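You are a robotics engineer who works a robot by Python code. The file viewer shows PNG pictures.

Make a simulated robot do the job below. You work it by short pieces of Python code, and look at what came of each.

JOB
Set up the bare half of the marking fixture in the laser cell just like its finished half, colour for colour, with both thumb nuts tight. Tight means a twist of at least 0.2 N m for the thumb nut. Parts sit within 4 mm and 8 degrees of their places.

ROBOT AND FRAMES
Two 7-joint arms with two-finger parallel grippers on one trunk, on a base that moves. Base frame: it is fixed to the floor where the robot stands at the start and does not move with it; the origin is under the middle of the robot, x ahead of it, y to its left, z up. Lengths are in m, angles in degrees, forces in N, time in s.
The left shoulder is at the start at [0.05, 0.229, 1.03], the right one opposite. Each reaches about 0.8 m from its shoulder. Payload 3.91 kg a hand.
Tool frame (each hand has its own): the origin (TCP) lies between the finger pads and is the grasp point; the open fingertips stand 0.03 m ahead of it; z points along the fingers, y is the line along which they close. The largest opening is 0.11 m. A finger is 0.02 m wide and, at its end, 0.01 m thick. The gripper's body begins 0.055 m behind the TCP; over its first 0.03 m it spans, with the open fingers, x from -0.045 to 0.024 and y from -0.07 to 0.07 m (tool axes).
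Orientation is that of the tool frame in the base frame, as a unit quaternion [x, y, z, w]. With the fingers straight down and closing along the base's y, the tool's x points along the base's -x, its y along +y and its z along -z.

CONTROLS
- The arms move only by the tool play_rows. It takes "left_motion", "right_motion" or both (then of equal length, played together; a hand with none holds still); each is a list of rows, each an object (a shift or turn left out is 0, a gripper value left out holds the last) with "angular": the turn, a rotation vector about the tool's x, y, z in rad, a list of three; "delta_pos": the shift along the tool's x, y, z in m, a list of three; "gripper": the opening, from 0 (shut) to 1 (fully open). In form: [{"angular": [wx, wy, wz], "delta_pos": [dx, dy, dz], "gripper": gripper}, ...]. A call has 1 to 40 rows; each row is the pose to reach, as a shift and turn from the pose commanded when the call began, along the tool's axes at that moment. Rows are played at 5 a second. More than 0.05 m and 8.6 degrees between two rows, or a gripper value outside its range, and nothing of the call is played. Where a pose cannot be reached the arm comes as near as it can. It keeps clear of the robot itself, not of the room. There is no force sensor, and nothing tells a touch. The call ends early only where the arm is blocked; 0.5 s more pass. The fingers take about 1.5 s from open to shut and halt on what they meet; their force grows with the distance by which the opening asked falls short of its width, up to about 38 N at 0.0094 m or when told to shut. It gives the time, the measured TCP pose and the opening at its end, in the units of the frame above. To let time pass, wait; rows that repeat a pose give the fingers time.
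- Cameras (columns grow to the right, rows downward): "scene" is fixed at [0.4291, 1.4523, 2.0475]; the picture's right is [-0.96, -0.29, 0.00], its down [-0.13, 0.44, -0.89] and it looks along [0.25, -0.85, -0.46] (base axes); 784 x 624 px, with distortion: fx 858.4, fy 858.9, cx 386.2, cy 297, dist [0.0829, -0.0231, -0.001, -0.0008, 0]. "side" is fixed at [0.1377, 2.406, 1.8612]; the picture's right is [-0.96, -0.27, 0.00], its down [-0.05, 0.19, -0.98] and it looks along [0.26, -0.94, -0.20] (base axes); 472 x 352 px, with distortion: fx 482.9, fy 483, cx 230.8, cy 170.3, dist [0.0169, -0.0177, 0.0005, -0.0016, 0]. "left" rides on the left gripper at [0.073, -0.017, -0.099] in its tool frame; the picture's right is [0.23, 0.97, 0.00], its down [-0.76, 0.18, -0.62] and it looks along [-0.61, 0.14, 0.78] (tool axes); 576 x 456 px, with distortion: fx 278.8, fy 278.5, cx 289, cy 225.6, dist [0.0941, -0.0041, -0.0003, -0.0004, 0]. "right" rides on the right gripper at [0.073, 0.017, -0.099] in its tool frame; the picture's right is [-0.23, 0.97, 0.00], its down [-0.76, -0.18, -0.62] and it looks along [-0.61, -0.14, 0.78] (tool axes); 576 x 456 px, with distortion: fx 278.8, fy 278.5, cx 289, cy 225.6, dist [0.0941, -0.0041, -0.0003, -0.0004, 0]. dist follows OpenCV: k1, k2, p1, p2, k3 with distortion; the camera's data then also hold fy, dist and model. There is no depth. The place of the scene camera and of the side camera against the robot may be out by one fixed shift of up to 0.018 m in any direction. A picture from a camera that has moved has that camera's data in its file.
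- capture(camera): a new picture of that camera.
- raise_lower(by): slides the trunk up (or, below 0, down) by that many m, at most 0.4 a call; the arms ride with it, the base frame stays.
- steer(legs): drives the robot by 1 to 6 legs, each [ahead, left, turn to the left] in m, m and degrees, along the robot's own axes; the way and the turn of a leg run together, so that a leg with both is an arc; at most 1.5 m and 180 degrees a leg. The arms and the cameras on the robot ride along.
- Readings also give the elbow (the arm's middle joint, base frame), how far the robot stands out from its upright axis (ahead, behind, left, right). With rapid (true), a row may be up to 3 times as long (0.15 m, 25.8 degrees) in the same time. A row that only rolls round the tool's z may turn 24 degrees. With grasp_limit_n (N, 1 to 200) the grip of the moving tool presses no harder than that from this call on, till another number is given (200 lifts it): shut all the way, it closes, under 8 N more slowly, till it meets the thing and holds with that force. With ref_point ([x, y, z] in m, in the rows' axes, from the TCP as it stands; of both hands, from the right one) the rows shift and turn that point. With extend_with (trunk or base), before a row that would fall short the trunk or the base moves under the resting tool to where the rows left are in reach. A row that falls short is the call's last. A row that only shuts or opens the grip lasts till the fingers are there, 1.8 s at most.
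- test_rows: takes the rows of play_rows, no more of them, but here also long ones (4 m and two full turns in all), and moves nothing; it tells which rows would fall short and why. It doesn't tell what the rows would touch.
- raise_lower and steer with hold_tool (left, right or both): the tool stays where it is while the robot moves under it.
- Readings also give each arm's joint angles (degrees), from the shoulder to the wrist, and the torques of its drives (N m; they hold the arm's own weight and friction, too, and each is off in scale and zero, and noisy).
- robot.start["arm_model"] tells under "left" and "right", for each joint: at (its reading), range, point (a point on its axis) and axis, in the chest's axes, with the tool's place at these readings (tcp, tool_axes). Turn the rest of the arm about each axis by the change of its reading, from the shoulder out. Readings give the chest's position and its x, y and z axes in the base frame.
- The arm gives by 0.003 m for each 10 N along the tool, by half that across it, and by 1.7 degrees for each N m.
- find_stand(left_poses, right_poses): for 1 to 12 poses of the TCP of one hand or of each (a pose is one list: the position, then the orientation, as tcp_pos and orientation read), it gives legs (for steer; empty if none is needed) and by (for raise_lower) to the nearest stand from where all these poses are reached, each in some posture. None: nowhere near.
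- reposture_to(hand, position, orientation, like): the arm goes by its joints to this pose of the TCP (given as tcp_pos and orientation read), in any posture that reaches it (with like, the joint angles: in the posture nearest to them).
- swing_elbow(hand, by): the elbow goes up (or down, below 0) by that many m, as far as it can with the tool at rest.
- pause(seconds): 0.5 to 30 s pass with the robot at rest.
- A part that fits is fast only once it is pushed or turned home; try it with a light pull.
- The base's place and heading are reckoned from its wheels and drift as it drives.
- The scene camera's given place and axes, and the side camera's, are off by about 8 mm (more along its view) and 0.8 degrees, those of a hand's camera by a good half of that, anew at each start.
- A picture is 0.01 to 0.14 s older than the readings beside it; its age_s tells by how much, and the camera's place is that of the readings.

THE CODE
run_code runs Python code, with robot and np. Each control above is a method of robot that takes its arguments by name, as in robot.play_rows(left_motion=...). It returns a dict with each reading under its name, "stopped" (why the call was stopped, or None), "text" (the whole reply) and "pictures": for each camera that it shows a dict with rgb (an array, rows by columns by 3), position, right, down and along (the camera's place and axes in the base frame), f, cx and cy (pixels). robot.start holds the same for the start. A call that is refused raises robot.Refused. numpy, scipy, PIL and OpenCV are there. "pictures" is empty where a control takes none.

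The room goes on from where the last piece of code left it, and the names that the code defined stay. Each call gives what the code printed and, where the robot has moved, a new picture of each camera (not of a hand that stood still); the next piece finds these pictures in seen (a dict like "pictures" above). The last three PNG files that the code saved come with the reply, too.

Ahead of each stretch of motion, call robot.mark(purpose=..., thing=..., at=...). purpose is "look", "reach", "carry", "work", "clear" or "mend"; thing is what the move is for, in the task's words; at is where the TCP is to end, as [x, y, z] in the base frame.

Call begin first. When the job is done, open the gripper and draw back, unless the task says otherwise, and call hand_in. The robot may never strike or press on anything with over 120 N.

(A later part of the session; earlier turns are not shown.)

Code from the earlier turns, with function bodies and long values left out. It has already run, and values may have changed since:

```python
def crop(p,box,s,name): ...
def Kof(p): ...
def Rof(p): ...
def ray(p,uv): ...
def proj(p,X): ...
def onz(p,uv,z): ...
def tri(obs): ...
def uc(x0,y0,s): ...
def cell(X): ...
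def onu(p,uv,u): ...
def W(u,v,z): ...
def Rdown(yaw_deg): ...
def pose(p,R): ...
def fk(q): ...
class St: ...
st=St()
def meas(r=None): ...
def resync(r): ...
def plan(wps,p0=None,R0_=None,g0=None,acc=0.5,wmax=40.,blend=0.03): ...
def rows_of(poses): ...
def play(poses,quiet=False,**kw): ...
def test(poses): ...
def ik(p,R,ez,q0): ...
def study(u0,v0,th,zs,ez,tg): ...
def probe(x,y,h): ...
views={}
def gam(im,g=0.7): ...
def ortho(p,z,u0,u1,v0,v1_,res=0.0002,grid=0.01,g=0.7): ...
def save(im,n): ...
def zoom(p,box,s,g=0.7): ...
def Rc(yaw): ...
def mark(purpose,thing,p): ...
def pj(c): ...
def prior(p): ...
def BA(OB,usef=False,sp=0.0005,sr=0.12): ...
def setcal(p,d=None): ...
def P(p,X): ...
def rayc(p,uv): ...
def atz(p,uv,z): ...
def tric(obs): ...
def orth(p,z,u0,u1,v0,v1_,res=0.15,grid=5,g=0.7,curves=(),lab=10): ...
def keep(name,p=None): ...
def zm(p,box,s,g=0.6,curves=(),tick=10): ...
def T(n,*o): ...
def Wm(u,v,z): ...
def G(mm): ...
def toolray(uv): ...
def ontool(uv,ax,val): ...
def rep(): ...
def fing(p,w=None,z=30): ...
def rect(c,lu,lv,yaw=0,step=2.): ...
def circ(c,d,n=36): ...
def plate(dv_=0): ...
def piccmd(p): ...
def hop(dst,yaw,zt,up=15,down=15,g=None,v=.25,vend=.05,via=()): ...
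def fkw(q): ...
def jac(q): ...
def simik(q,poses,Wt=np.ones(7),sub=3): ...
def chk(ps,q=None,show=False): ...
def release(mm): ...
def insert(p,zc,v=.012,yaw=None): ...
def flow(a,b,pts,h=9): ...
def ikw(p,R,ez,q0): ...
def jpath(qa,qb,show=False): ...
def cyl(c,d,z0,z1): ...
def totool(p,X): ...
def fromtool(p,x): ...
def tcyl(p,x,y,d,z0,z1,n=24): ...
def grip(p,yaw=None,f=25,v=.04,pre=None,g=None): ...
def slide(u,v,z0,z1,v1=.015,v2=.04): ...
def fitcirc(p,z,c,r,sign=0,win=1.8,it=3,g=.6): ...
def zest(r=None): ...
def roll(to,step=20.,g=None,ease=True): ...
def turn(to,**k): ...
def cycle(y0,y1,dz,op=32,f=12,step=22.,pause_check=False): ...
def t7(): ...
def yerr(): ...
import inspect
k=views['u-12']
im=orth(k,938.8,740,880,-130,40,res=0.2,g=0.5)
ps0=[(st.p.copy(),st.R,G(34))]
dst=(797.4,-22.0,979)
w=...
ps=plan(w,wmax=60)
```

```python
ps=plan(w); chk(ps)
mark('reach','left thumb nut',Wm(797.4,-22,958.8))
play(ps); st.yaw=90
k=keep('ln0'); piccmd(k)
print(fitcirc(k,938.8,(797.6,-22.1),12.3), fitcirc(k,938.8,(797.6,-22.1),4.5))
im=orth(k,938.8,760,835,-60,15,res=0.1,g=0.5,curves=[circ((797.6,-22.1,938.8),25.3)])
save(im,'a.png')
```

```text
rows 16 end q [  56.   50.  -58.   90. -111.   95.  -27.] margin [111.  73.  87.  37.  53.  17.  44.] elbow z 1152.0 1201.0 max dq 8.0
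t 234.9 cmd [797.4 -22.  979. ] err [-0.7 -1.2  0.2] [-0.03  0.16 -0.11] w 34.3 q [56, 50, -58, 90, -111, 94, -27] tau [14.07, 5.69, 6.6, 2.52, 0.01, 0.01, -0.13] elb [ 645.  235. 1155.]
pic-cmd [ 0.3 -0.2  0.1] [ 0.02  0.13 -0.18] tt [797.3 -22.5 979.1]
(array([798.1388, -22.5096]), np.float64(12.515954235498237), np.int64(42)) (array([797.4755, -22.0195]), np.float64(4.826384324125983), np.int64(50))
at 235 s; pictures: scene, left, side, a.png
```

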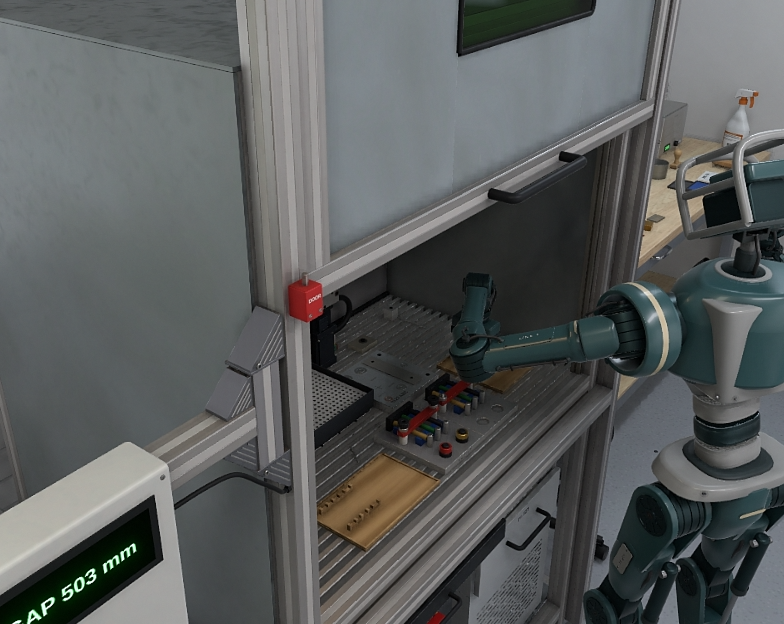

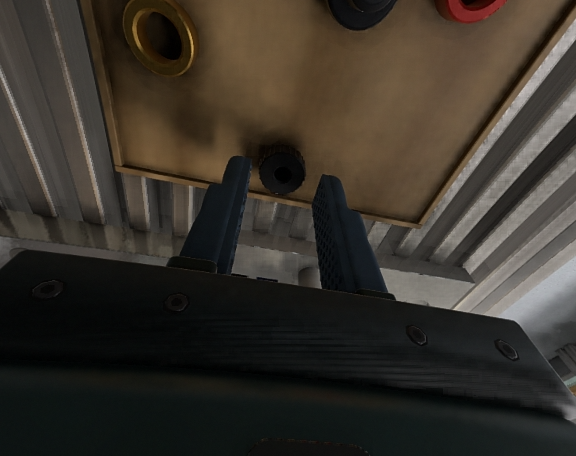

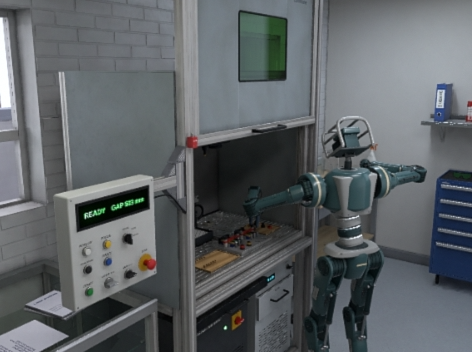

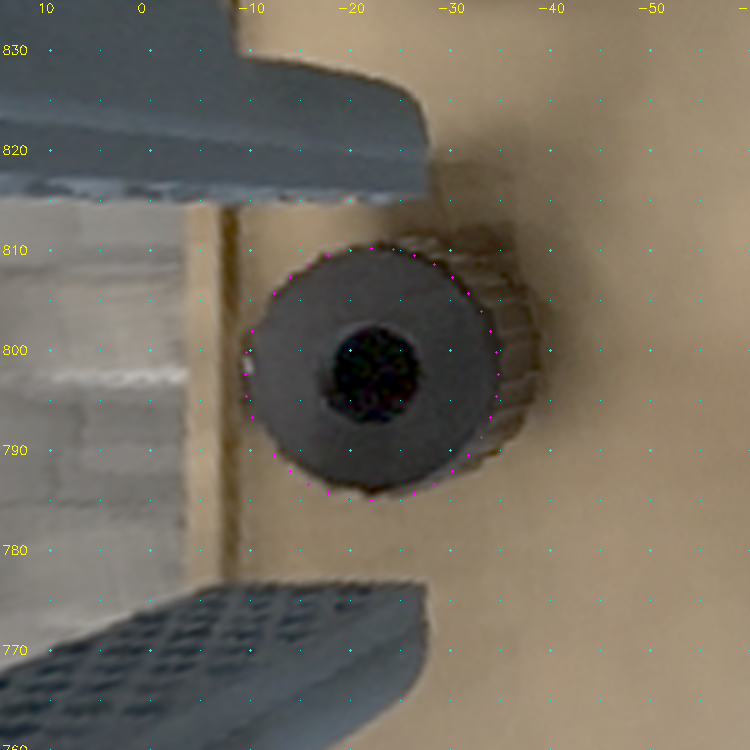

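```python
grip((797.7,-21.7,958.8),f=25)
k=keep('ln1'); print(st.last['left_width'])
assert 0.022<st.last['left_width']<0.027
dst=(759.0,170.2,1021.5)
ps=hop(dst,140,1048,up=15,down=10); chk(ps)
mark('carry','left thumb nut',Wm(759,170.2,1013))
play(ps); st.yaw=140
k=keep('ln2'); piccmd(k)
ims=[zm(views[n],(240,130,330,230),6,g=0.45) for n in ['ln1','ln2']]
save(np.hstack(ims),'a.png')
im=orth(k,975.3,725,795,135,230,res=0.1,g=0.5,curves=[circ((759.0,170.3,975.3),24)])
save(im,'b.png')
```

```text
t 236.6 cmd [797.7 -21.7 958.8] err [-1.6  1.8  0.4] [-0.03  0.16 -0.2 ] w 24.9 q [54, 50, -58, 88, -112, 92, -28] tau [14.44, 5.79, 6.35, 2.68, 0.07, 0.07, 0.04] elb [ 642.  235. 1145.]
0.0249
rows 11 end q [ 43.  88. -51. 108. -94.  83.  10.] margin [109.  59.  89.  36.  52.  12. 145.] elbow z 1148.0 1253.0 max dq 7.7
t 239.3 cmd [ 759.   170.2 1021.5] err [-0.4 -0.  -0.7] [ 0.25  0.07 -0.25] w 24.9 q [42, 88, -50, 108, -94, 82, 10] tau [7.26, 12.0, 6.96, 0.97, -0.07, -0.04, -0.03] elb [ 553.  387. 1255.]
pic-cmd [-0.7 -0.1 -0.2] [ 0.09 -0.01 -0.22] tt [ 758.6  170.2 1021.2]
at 239 s; pictures: scene, left, side, a.png, b.png
```

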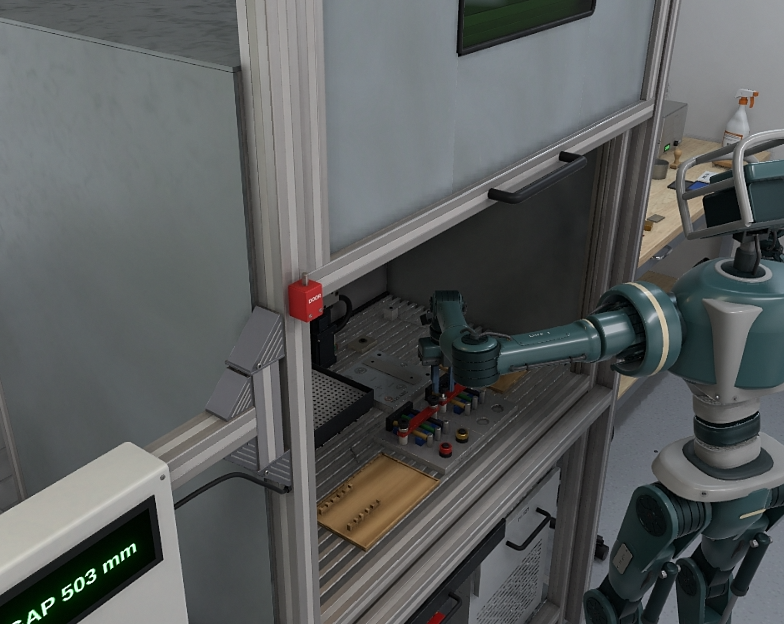

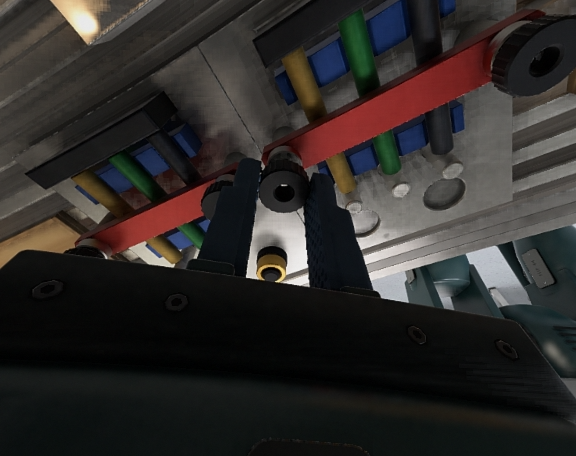

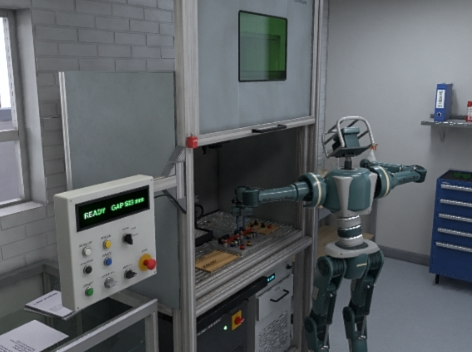

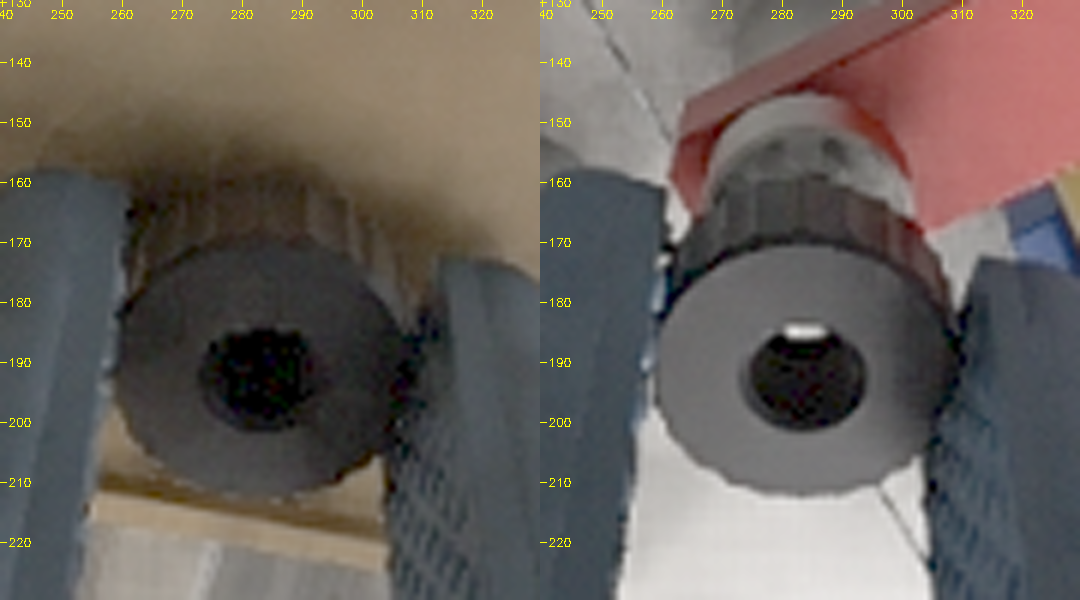

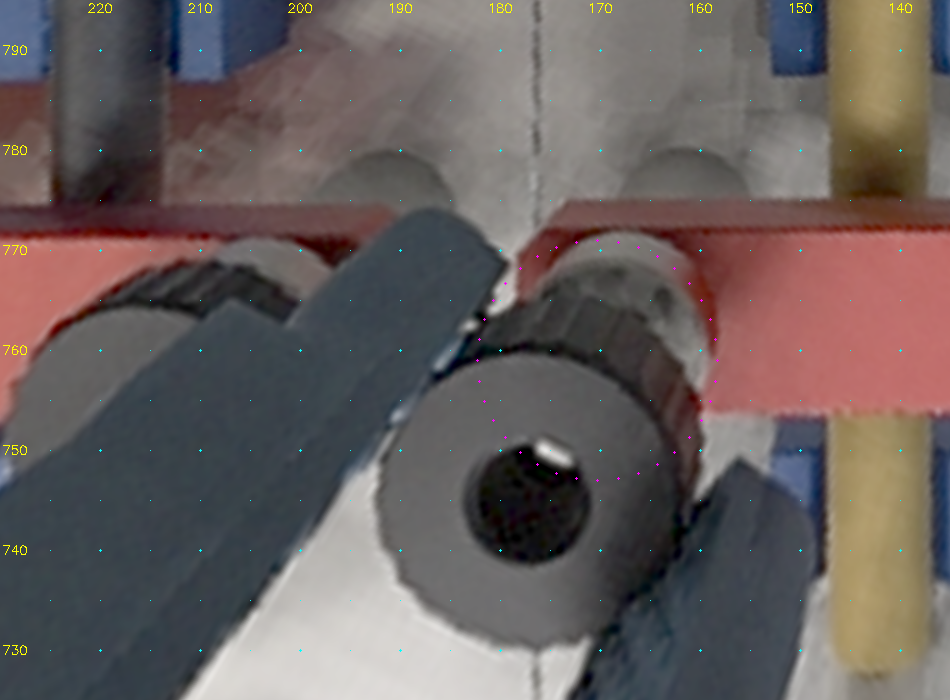

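```python
k=views['ln2']
print('nut',fitcirc(k,1001.1,(758.6,170.2),12.3),fitcirc(k,1001.1,(758.6,170.2),4.8))
for n in ['c84','t-40','t-47','u0','u-6','u-12','t10']:
    v=views[n]; print(n,'washer',fitcirc(v,975.3,(759,170.3),10.0),'stud',fitcirc(v,982,(759,170.3),3.2,win=1.2))
cs=[circ((759.0,170.3,975.3),20),circ((759.0,170.3,967.4),20),circ((759.0,170.3,982),6.5)]
save(zm(k,(250,135,320,215),11,g=0.5,curves=cs),'a.png')
v=views['u0']
save(orth(v,982,735,785,150,230,res=0.08,g=0.55,curves=[circ((759.0,170.3,982),6.5),circ((759.0,170.3,975.3),20),circ((759,208,990.5),25.3)]),'b.png')
```

```text
nut (array([759.2417, 169.6738]), np.float64(12.14491332563022), np.int64(47)) (array([758.9599, 169.4482]), np.float64(4.968523552093178), np.int64(49))
c84 washer (array([758.1356, 169.0657]), np.float64(9.741700339676441), np.int64(46)) stud (array([759.0661, 170.3664]), np.float64(2.7095754973122896), np.int64(64))
t-40 washer (array([759.1167, 168.6786]), np.float64(9.697212188830212), np.int64(40)) stud (array([759.5608, 169.5528]), np.float64(2.7203639746770305), np.int64(59))
t-47 washer (array([758.6323, 169.2896]), np.float64(9.941764301997035), np.int64(28)) stud (array([758.8193, 170.1882]), np.float64(3.138721263919357), np.int64(27))
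u0 washer (array([758.7022, 168.8828]), np.float64(9.971520953217757), np.int64(35)) stud (array([758.9865, 170.6552]), np.float64(2.7440314484399995), np.int64(54))
u-6 washer (array([760.2164, 169.6372]), np.float64(9.354312591015198), np.int64(48)) stud (array([760.1609, 170.5987]), np.float64(2.7203345468999567), np.int64(54))
u-12 washer (array([759.4743, 168.9665]), np.float64(9.623356805546898), np.int64(29)) stud (array([759.9887, 170.1423]), np.float64(2.7396445009110453), np.int64(63))
t10 washer (array([759.947 , 170.0748]), np.float64(9.506670165502909), np.int64(49)) stud (array([759.4907, 170.5055]), np.float64(2.7542233963452953), np.int64(61))
at 239 s; pictures: a.png, b.png
```

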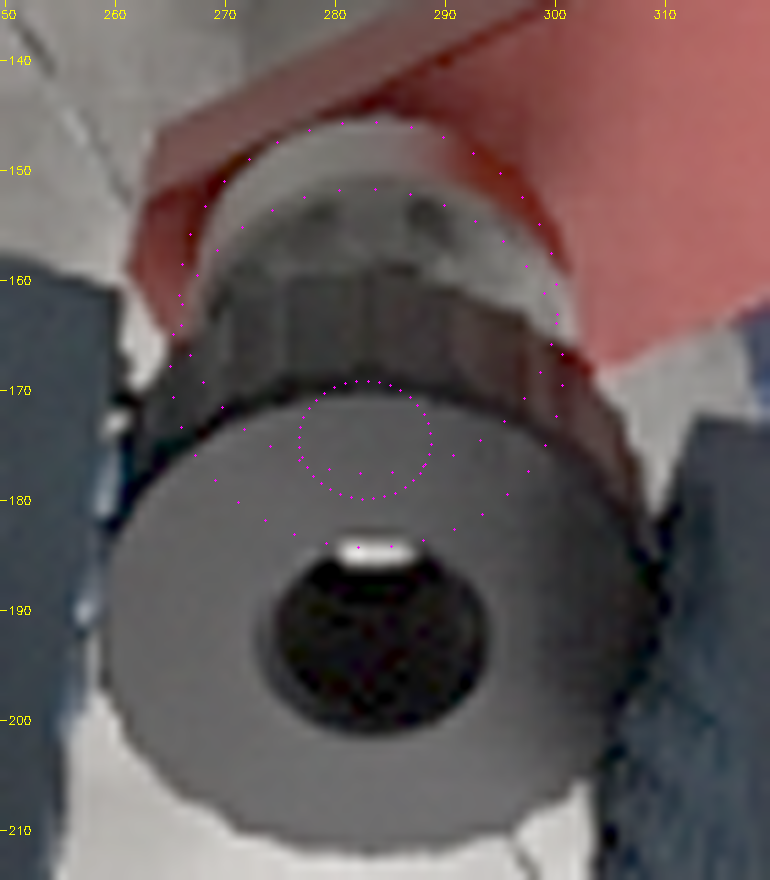

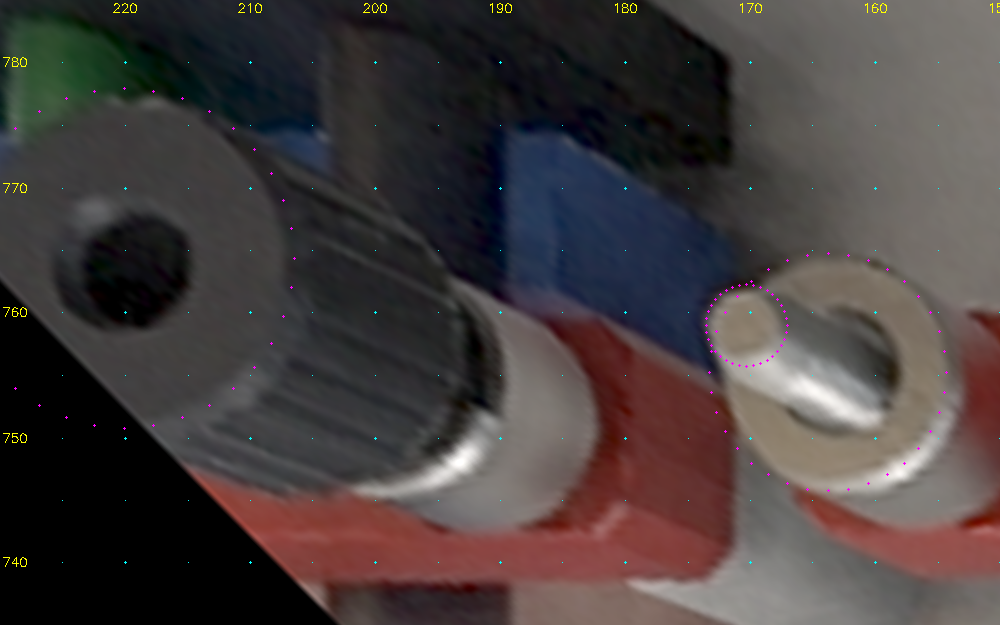

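```python
mark('carry','left thumb nut',Wm(759.3,170.5,1013))
ps=plan([dict(p=Wm(759.3,170.5,1018),v=.02,b=.001),dict(p=Wm(759.3,170.5,1013),v=.012)])
play(ps,grasp_limit_n=25); k=keep('ln3'); piccmd(k); print(zest())
mark('work','left thumb nut',st.p)
turn(40,step=14); k=keep('ln4'); piccmd(k); print(zest(),t7())
ims=[zm(views[n],(240,130,330,230),6,g=0.45) for n in ['ln3','ln4']]
save(np.hstack(ims),'a.png')
save(orth(k,990.5,725,795,135,230,res=0.1,g=0.5,curves=[circ((759,208,990.5),25.3)]),'b.png')
print('master',fitcirc(k,990.5,(759,208),12.3),fitcirc(k,990.5,(759,208),4.8))
```

```text
t 240.4 cmd [ 759.3  170.5 1013. ] err [-0.4 -0.7  1.2] [ 0.25  0.07 -0.35] w 24.8 q [41, 88, -51, 108, -95, 82, 10] tau [7.02, 11.04, 6.05, -0.5, -0.52, -0.13, -0.13] elb [ 555.  383. 1252.]
pic-cmd [ 0.3 -1.   0.6] [ 0.11  0.18 -0.32] tt [ 759.3  169.9 1013.6]
(1014.2, np.float64(1013.5))
t 242.9 cmd [ 759.3  170.5 1013. ] err [ 0.1 -0.8  0.9] [ 0.17 -0.3  -0.41] w 24.8 q [39, 88, -49, 108, -95, 81, -90] tau [5.37, 12.18, 5.34, 0.58, -0.06, 0.72, -0.14] elb [ 551.  385. 1252.]
pic-cmd [ 0.6 -0.8  1. ] [ 0.03 -0.18 -0.4 ] tt [ 759.5  170.  1013.6]
(1013.9, np.float64(1012.9)) -0.14
master (array([759.2617, 208.1559]), np.float64(12.156754596840306), np.int64(24)) (array([759.5945, 206.7219]), np.float64(4.529447841474386), np.int64(29))
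at 243 s; pictures: scene, left, side, a.png, b.png
```

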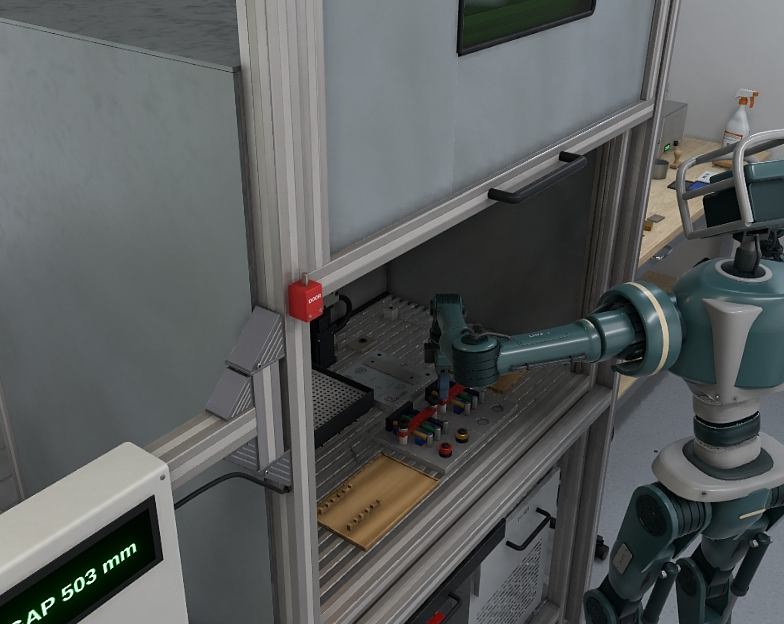

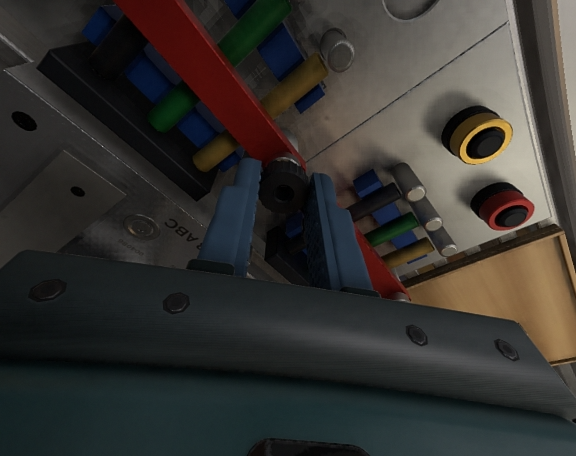

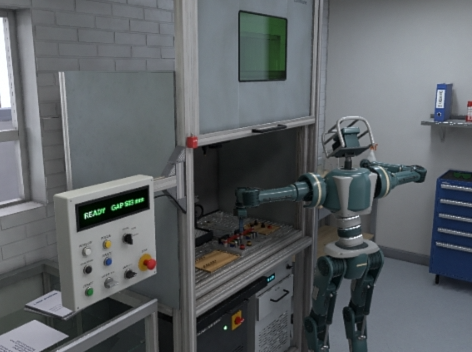

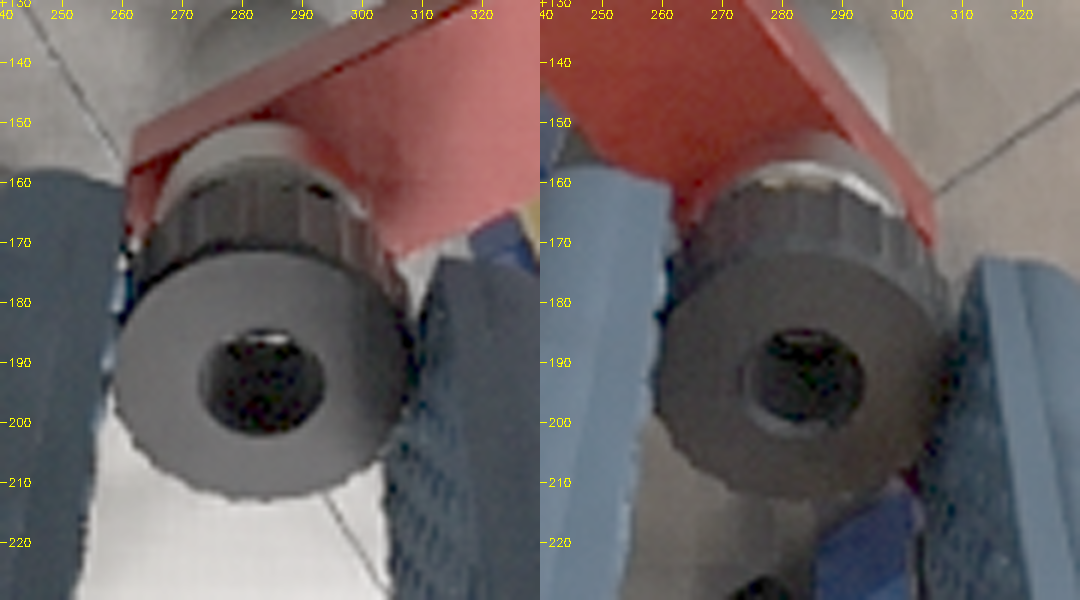

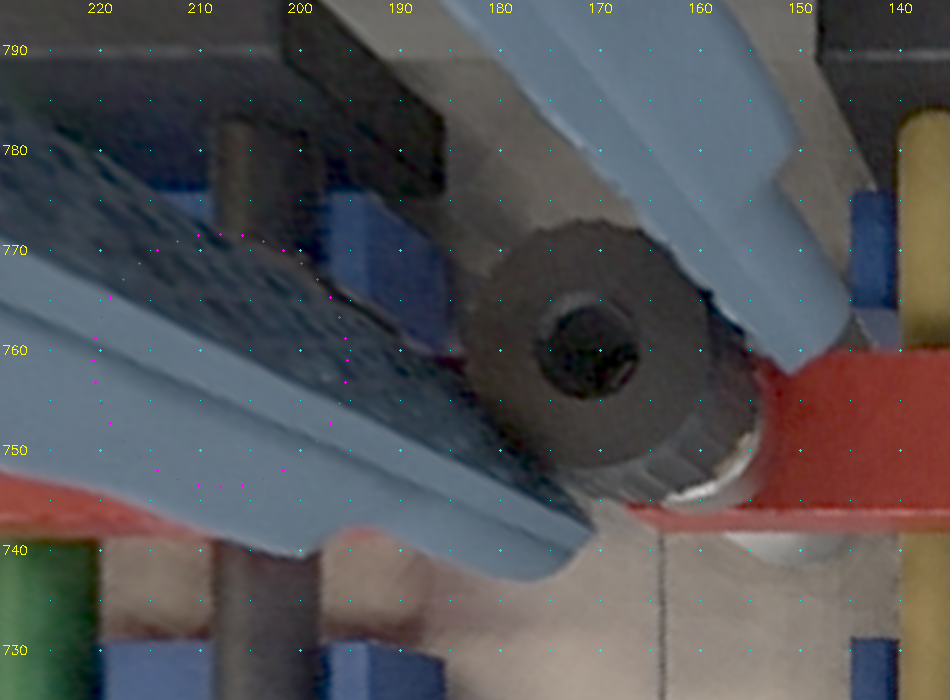

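```python
mark('work','left thumb nut',st.p-[0,0,.001])
st.p=Wm(759.1,170.5,1013)
cycle(140,40,-0.3,op=29.5,f=12,step=20); k=keep('ln5'); piccmd(k); print(zest(),t7())
cycle(140,40,-0.4,op=29.5,f=12,step=20); k=keep('ln6'); piccmd(k); print(zest(),t7())
ims=[zm(views[n],(240,130,330,230),5,g=0.45) for n in ['ln4','ln5','ln6']]
save(np.hstack(ims),'a.png')
```

```text
t 247.7 cmd [ 759.1  170.5 1012.7] err [ 0.2 -0.4  0.5] [-0.37  0.18 -0.41] w 25.2 q [36, 88, -46, 108, -94, 81, -91] tau [7.89, 14.53, 6.89, -0.5, -0.63, 0.73, -0.16] elb [ 552.  384. 1252.]
pic-cmd [-0.6 -1.4  0.2] [-0.29  0.17 -0.49] tt [ 759.   169.9 1012.9]
(1013.2, np.float64(1011.6)) -0.16
t 252.4 cmd [ 759.1  170.5 1012.3] err [ 0.6 -0.2  0.5] [-0.1  -0.06 -0.17] w 25.2 q [33, 88, -43, 108, -95, 81, -90] tau [7.33, 14.3, 6.65, 0.97, -0.03, 0.65, -0.1] elb [ 553.  385. 1249.]
pic-cmd [-0.   0.6 -0.2] [ 0.03  0.12 -0.45] tt [ 759.3  170.6 1012.4]
(1012.8, np.float64(1010.9)) -0.1
at 252 s; pictures: scene, side, a.png
```

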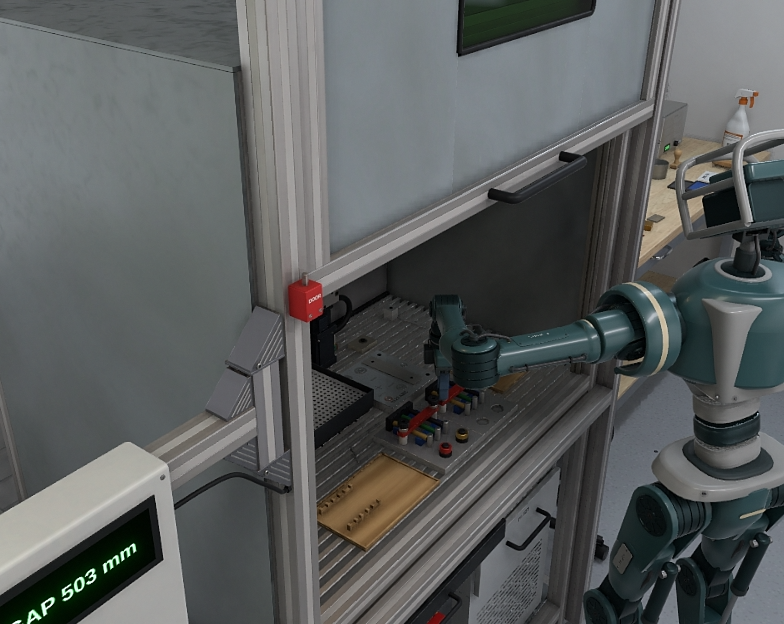

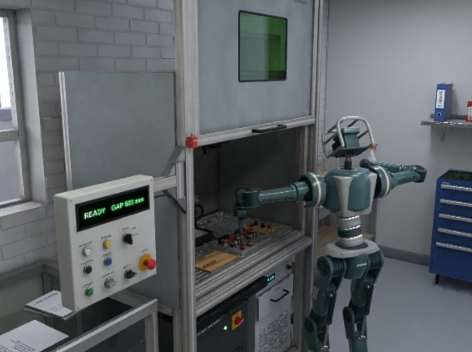

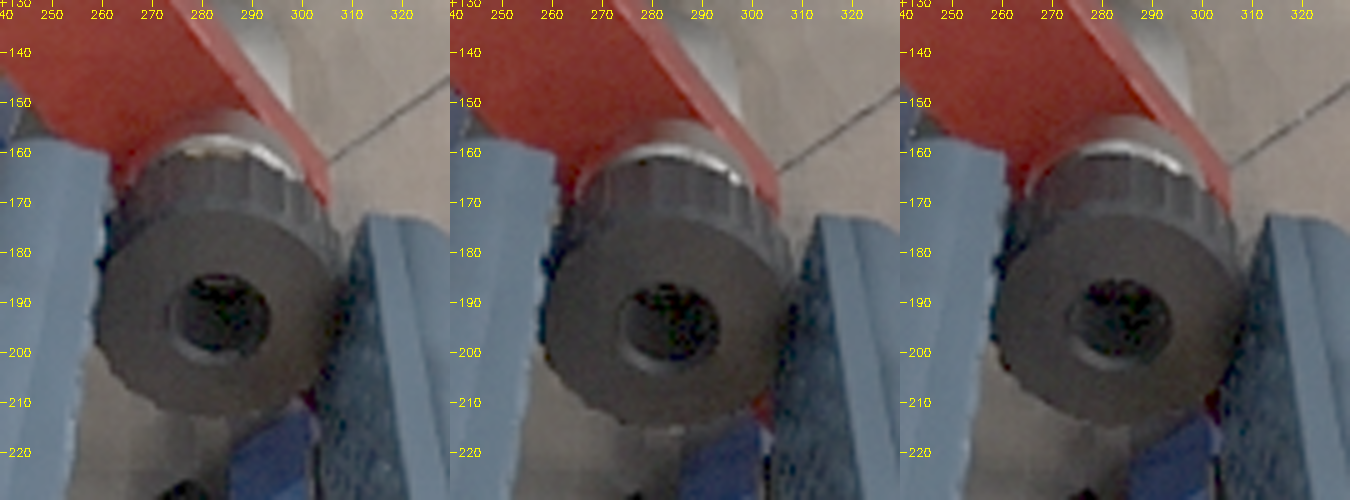

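```python
mark('work','left thumb nut',st.p-[0,0,.003])
names=[]
for i in range(8):
    cycle(140,40,-0.38,op=29.5,f=12,step=21); n='lm%d'%i; k=keep(n); names.append(n)
    if t7()<-0.27: break
ims=[zm(views[n],(250,140,320,222),4,g=0.45) for n in names]
while len(ims)<8: ims.append(ims[0]*0)
save(np.vstack([np.hstack(ims[:4]),np.hstack(ims[4:])]),'a.png')
```

```text
t 257.4 cmd [ 759.1  170.5 1011.9] err [-0.1 -0.3  0.6] [-0.06  0.1  -0.17] w 24.7 q [31, 87, -41, 108, -95, 81, -90] tau [7.31, 14.44, 6.73, -0.31, -0.48, 0.56, -0.12] elb [ 552.  386. 1249.]
t 262.2 cmd [ 759.1  170.5 1011.5] err [-0.4 -0.4  0.8] [-0.2  -0.12  0.06] w 24.7 q [29, 87, -39, 108, -95, 81, -90] tau [7.18, 14.41, 6.6, 0.33, 0.03, 0.68, -0.13] elb [ 553.  384. 1247.]
t 267.2 cmd [ 759.1  170.5 1011.2] err [ 0.  -0.1  0.9] [ 0.16 -0.04 -0.06] w 25.4 q [27, 87, -37, 108, -96, 82, -90] tau [6.65, 14.72, 6.26, 0.77, 0.1, 0.68, -0.07] elb [ 554.  381. 1246.]
t 271.6 cmd [ 759.1  170.5 1010.8] err [ 1.7 -0.7  0.5] [ 0.1   0.06 -0.41] w 25.3 q [26, 87, -36, 108, -96, 82, -90] tau [6.5, 14.81, 6.5, 0.58, -0.08, 0.79, -0.1] elb [ 554.  381. 1246.]
t 276.2 cmd [ 759.1  170.5 1010.4] err [ 1.6 -0.6  0.4] [ 0.02 -0.26  0.06] w 25.1 q [25, 87, -34, 108, -96, 81, -90] tau [6.48, 15.61, 5.88, 0.83, 0.06, 0.52, -0.17] elb [ 551.  386. 1247.]
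t 281.0 cmd [ 759.1  170.5 1010. ] err [ 0.7 -0.6  0.2] [ 0.06 -0.1  -0.17] w 25.1 q [24, 87, -33, 108, -96, 82, -90] tau [5.99, 15.3, 6.36, 0.89, 0.19, 0.61, -0.08] elb [ 551.  383. 1245.]
t 285.9 cmd [ 759.1  170.5 1009.6] err [ 0.5 -0.8  0.2] [ 0.    0.   -0.17] w 25.1 q [23, 87, -32, 108, -96, 82, -90] tau [6.06, 15.13, 6.11, 0.42, 0.1, 0.64, -0.05] elb [ 551.  383. 1245.]
t 290.5 cmd [ 759.1  170.5 1009.3] err [ 0.4  0.1 -0.1] [ 0.06 -0.1  -0.41] w 25.6 q [22, 87, -32, 108, -96, 82, -90] tau [6.64, 15.16, 6.29, 0.18, -0.15, 0.73, -0.08] elb [ 552.  385. 1246.]
at 290 s; pictures: scene, left, side, a.png
```

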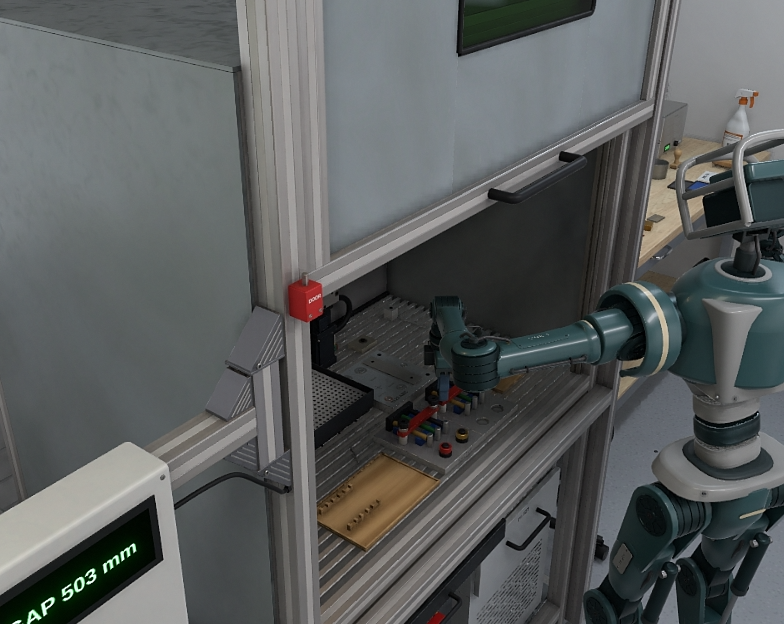

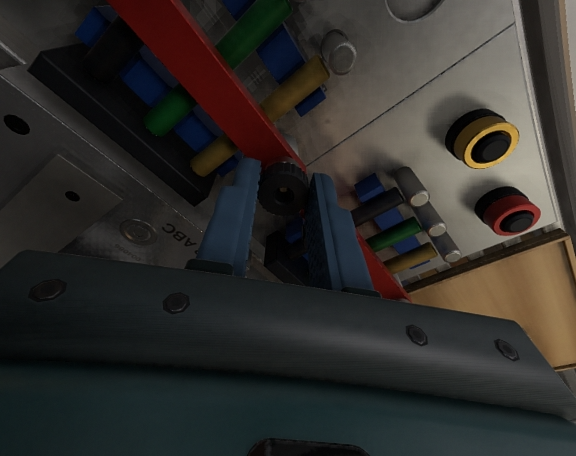

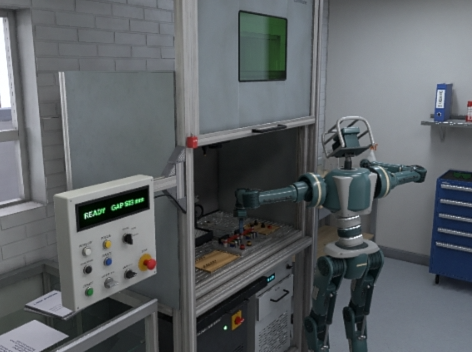

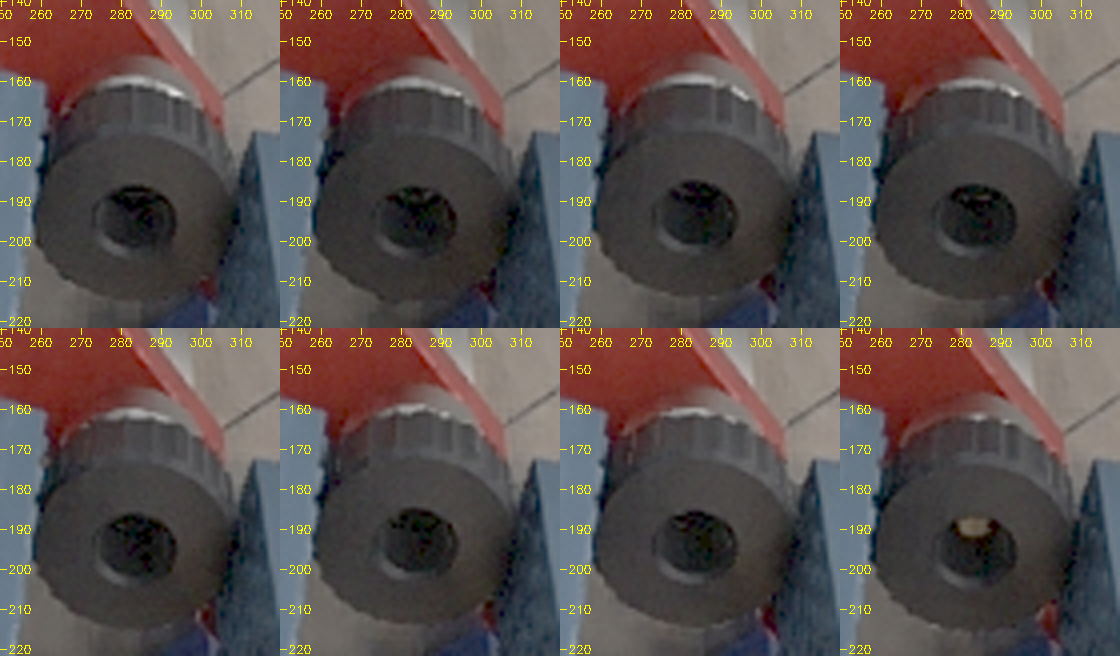

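```python
mark('work','left thumb nut',st.p-[0,0,.001])
names=[]
for i in range(2):
    cycle(140,40,-0.36,op=29.5,f=25,step=21); n='lo%d'%i; k=keep(n); names.append(n)
    if t7()<-0.25: break
ims=[zm(views[n],(250,140,320,222),6,g=0.45) for n in ['lm7']+names]
save(np.hstack(ims),'a.png')
for n in ['lm5','lm6','lm7']+names:
    v=views[n]; print(n,(v['tt']*1e3).round(1),fitcirc(v,990.5,(759.3,170.3),12.3))
```

```text
t 295.5 cmd [ 759.1  170.5 1008.9] err [ 0.5  0.1 -0.2] [-0.16  0.04 -0.41] w 24.8 q [22, 86, -31, 107, -96, 82, -91] tau [7.74, 16.03, 7.26, 0.49, -0.2, 1.1, -0.15] elb [ 551.  384. 1240.]
t 300.3 cmd [ 759.1  170.5 1008.5] err [-0.1 -0.4 -0. ] [-0.02  0.26  0.17] w 24.5 q [21, 86, -31, 107, -96, 82, -90] tau [7.13, 14.66, 6.43, 0.04, -0.17, 1.02, -0.11] elb [ 555.  385. 1242.]
lm5 [ 759.5  170.3 1009.7] (array([758.9602, 169.8971]), np.float64(12.103694509888582), np.int64(47))
lm6 [ 759.4  170.2 1009.4] (array([758.8692, 169.6634]), np.float64(12.026988084535839), np.int64(47))
lm7 [ 759.1  170.1 1009.4] (array([759.1762, 170.1224]), np.float64(12.108767664008722), np.int64(43))
lo0 [ 759.3  170.2 1008.5] (array([759.0356, 169.8752]), np.float64(12.090345562860442), np.int64(49))
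lo1 [ 759.2  169.9 1008.2] (array([758.8304, 169.5172]), np.float64(12.028620851383307), np.int64(48))
at 300 s; pictures: scene, side, a.png
```

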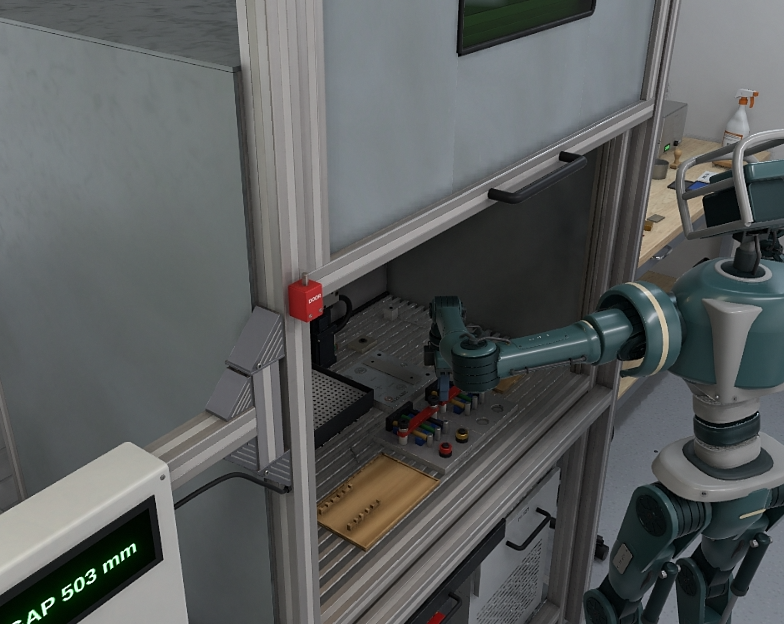

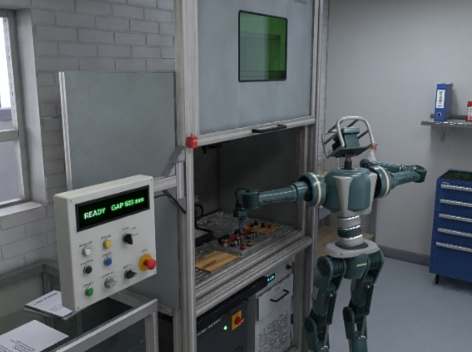

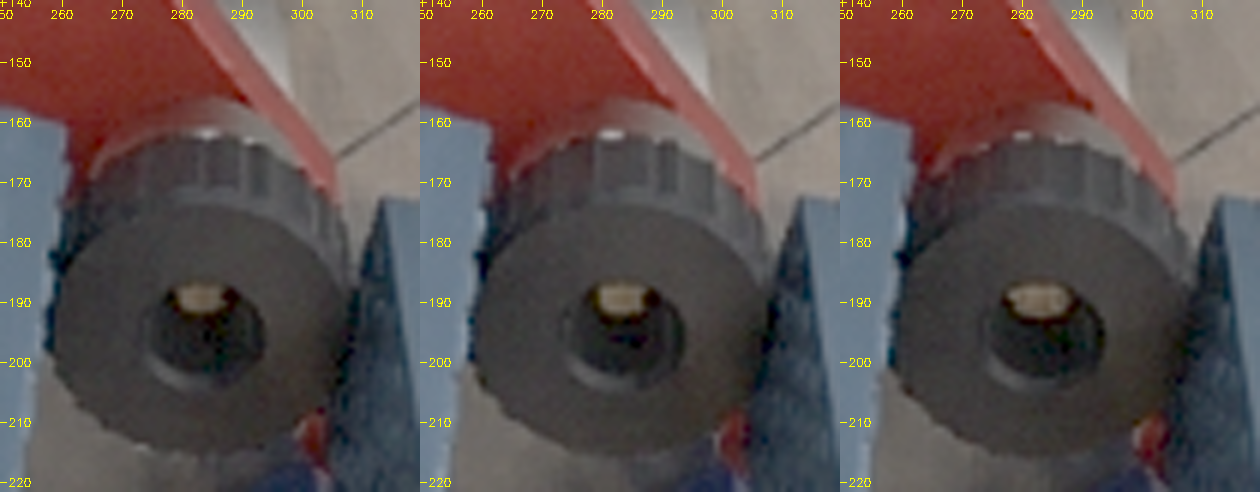

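```python
mark('work','left thumb nut',st.p)
names=[]
def regrip(dz):
    p=st.p+[0,0,dz/1e3]; ps=[(st.p.copy(),st.R,G(29.5))]
    st.p=p; ps+=roll(140,step=21,g=G(29.5)); st.yaw=140
    ps.append((p,Rc(140),0.0)); play(ps,grasp_limit_n=200)
hit=False
for c in range(2):
    regrip(-0.25); n='lp%d_140'%c; keep(n); names.append(n)
    for y in [107,73,40]:
        turn(y,step=17); n='lp%d_%d'%(c,y); keep(n); names.append(n); print('   ',y,t7(),round(yerr(),2))
        if t7()<-0.26: hit=True; break
    if hit: break
ims=[zm(views[n],(250,140,320,222),4,g=0.45) for n in names]
while len(ims)<8: ims.append(ims[0]*0)
save(np.vstack([np.hstack(ims[:4]),np.hstack(ims[4:])]),'a.png')
```

```text
t 302.8 cmd [ 759.1  170.5 1008.3] err [-0.5 -0.3  0.2] [ 0.13  0.09 -0.1 ] w 24.7 q [20, 86, -30, 108, -96, 82, 10] tau [7.25, 15.95, 7.25, 0.15, -0.49, 0.07, -0.16] elb [ 552.  387. 1243.]
t 303.7 cmd [ 759.1  170.5 1008.3] err [-0.3 -0.3  0. ] [0.05 0.1  0.18] w 24.6 q [21, 86, -30, 108, -96, 82, -23] tau [8.62, 15.71, 7.38, -0.93, -0.82, 0.3, -0.22] elb [ 552.  387. 1243.]
    107 -0.22 0.18
t 304.5 cmd [ 759.1  170.5 1008.3] err [-0.2 -0.3 -0.1] [0.08 0.08 0.14] w 24.6 q [21, 86, -30, 108, -96, 82, -57] tau [8.0, 16.69, 7.2, -0.38, -0.77, 0.79, -0.19] elb [ 553.  384. 1242.]
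    73 -0.19 0.14
t 305.2 cmd [ 759.1  170.5 1008.3] err [-0.1 -0.4 -0.2] [0.1  0.06 0.17] w 24.6 q [21, 86, -30, 108, -96, 82, -90] tau [7.51, 16.55, 7.13, 0.67, -0.09, 0.76, -0.22] elb [ 553.  382. 1240.]
    40 -0.22 0.17
t 308.0 cmd [ 759.1  170.5 1008. ] err [-0.2 -0.5  0.7] [0.02 0.11 0.  ] w 24.8 q [20, 86, -30, 107, -96, 82, 10] tau [7.58, 15.57, 7.01, 0.17, -0.68, 0.07, -0.09] elb [ 552.  384. 1242.]
t 308.9 cmd [ 759.1  170.5 1008. ] err [-0.2 -0.5  0.6] [-0.1   0.05  0.34] w 24.8 q [20, 86, -30, 107, -96, 82, -23] tau [6.98, 16.87, 6.7, -0.1, -0.51, 0.51, -0.22] elb [ 555.  385. 1242.]
    107 -0.22 0.34
t 309.9 cmd [ 759.1  170.5 1008. ] err [-0.3 -0.4  0.5] [-0.33  0.15  0.29] w 24.8 q [20, 86, -30, 107, -96, 82, -57] tau [7.03, 16.2, 6.28, -0.35, -0.53, 0.65, -0.27] elb [ 553.  387. 1245.]
    73 -0.27 0.29
at 310 s; pictures: scene, left, side, a.png
```

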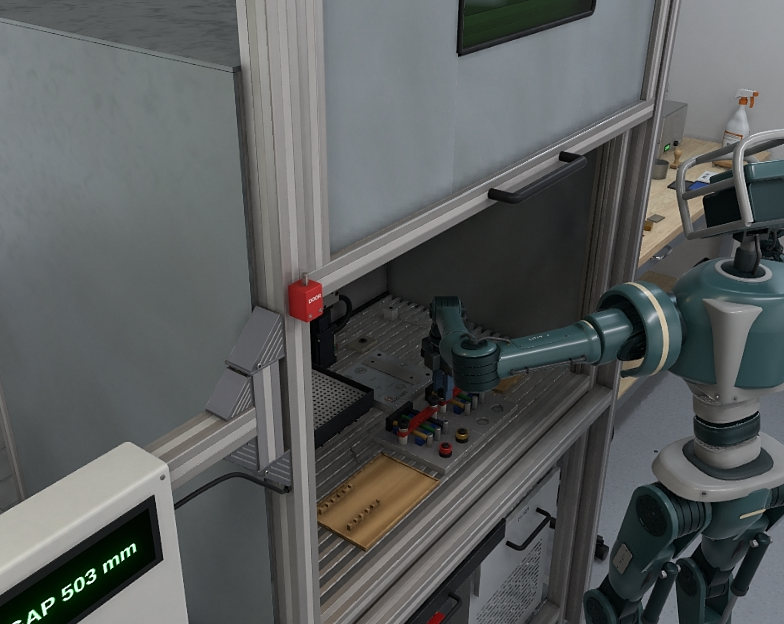

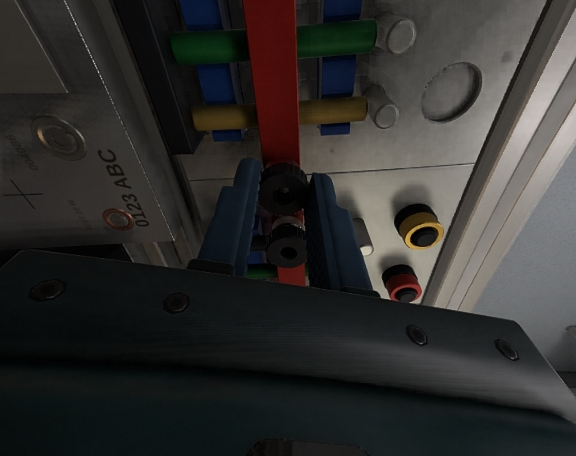

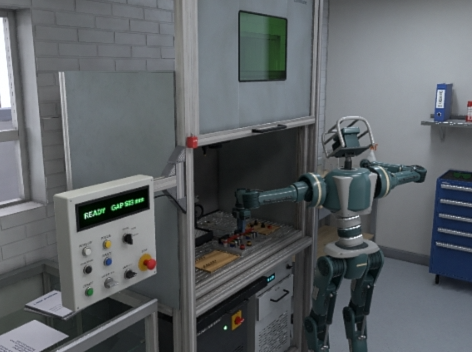

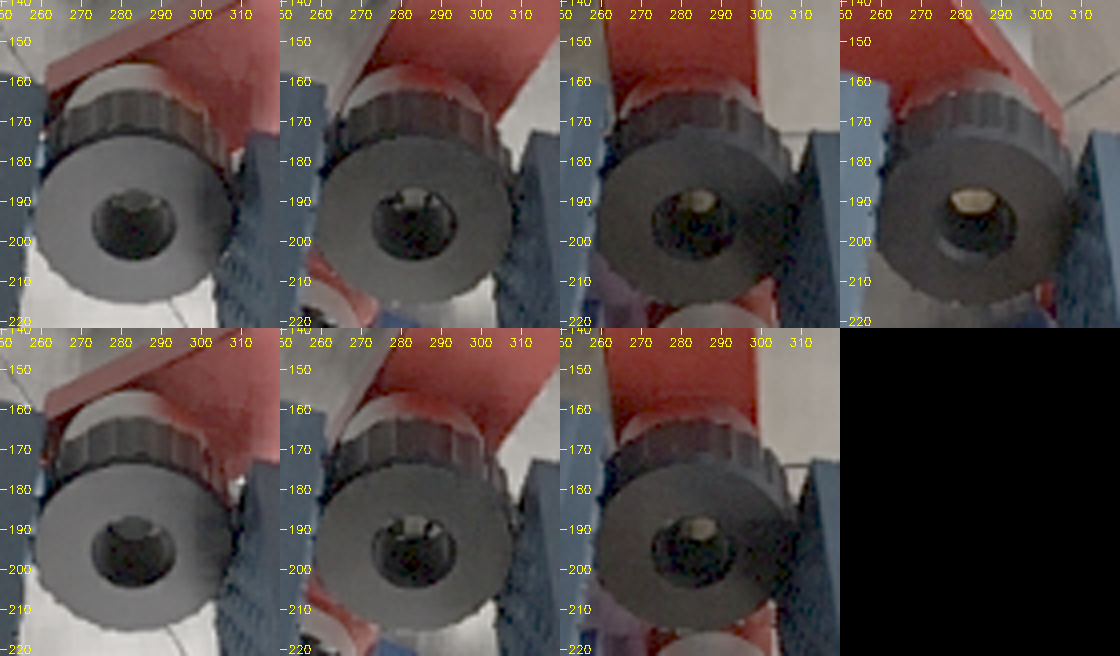

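```python
names=['lp1_73']
for y in [65,57,49,41]:
    turn(y,step=4.1); n='lq%d'%y; keep(n); names.append(n); print('   ',y,t7(),round(yerr(),2))
    if t7()<-0.47: break
ims=[zm(views[n],(250,140,320,222),6,g=0.45) for n in names]
while len(ims)<6: ims.append(ims[0]*0)
save(np.vstack([np.hstack(ims[:3]),np.hstack(ims[3:])]),'a.png')
```

```text
t 310.5 cmd [ 759.1  170.5 1008. ] err [-0.3 -0.4  0.4] [-0.32  0.01  0.75] w 24.8 q [20, 86, -30, 107, -96, 82, -65] tau [6.86, 15.81, 6.23, 0.86, -0.18, 1.1, -0.28] elb [ 549.  384. 1243.]
    65 -0.28 0.75
t 311.3 cmd [ 759.1  170.5 1008. ] err [-0.2 -0.3  0.4] [-0.23  0.11  0.45] w 24.8 q [20, 87, -30, 108, -96, 81, -73] tau [7.52, 15.36, 7.08, 0.61, -0.19, 0.88, -0.27] elb [ 549.  384. 1243.]
    57 -0.27 0.45
t 312.3 cmd [ 759.1  170.5 1008. ] err [-0.1 -0.3  0.4] [-0.25 -0.04 -0.04] w 24.6 q [20, 86, -30, 107, -96, 82, -81] tau [7.37, 17.19, 7.33, -0.41, -0.56, 0.9, -0.28] elb [ 549.  384. 1243.]
    49 -0.28 -0.04
t 313.0 cmd [ 759.1  170.5 1008. ] err [-0.1 -0.2  0.3] [-0.22  0.14  0.56] w 24.6 q [20, 86, -30, 107, -96, 82, -89] tau [6.81, 16.85, 6.61, -0.56, -0.55, 0.68, -0.33] elb [ 549.  384. 1243.]
    41 -0.33 0.56
at 313 s; pictures: scene, left, side, a.png
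```

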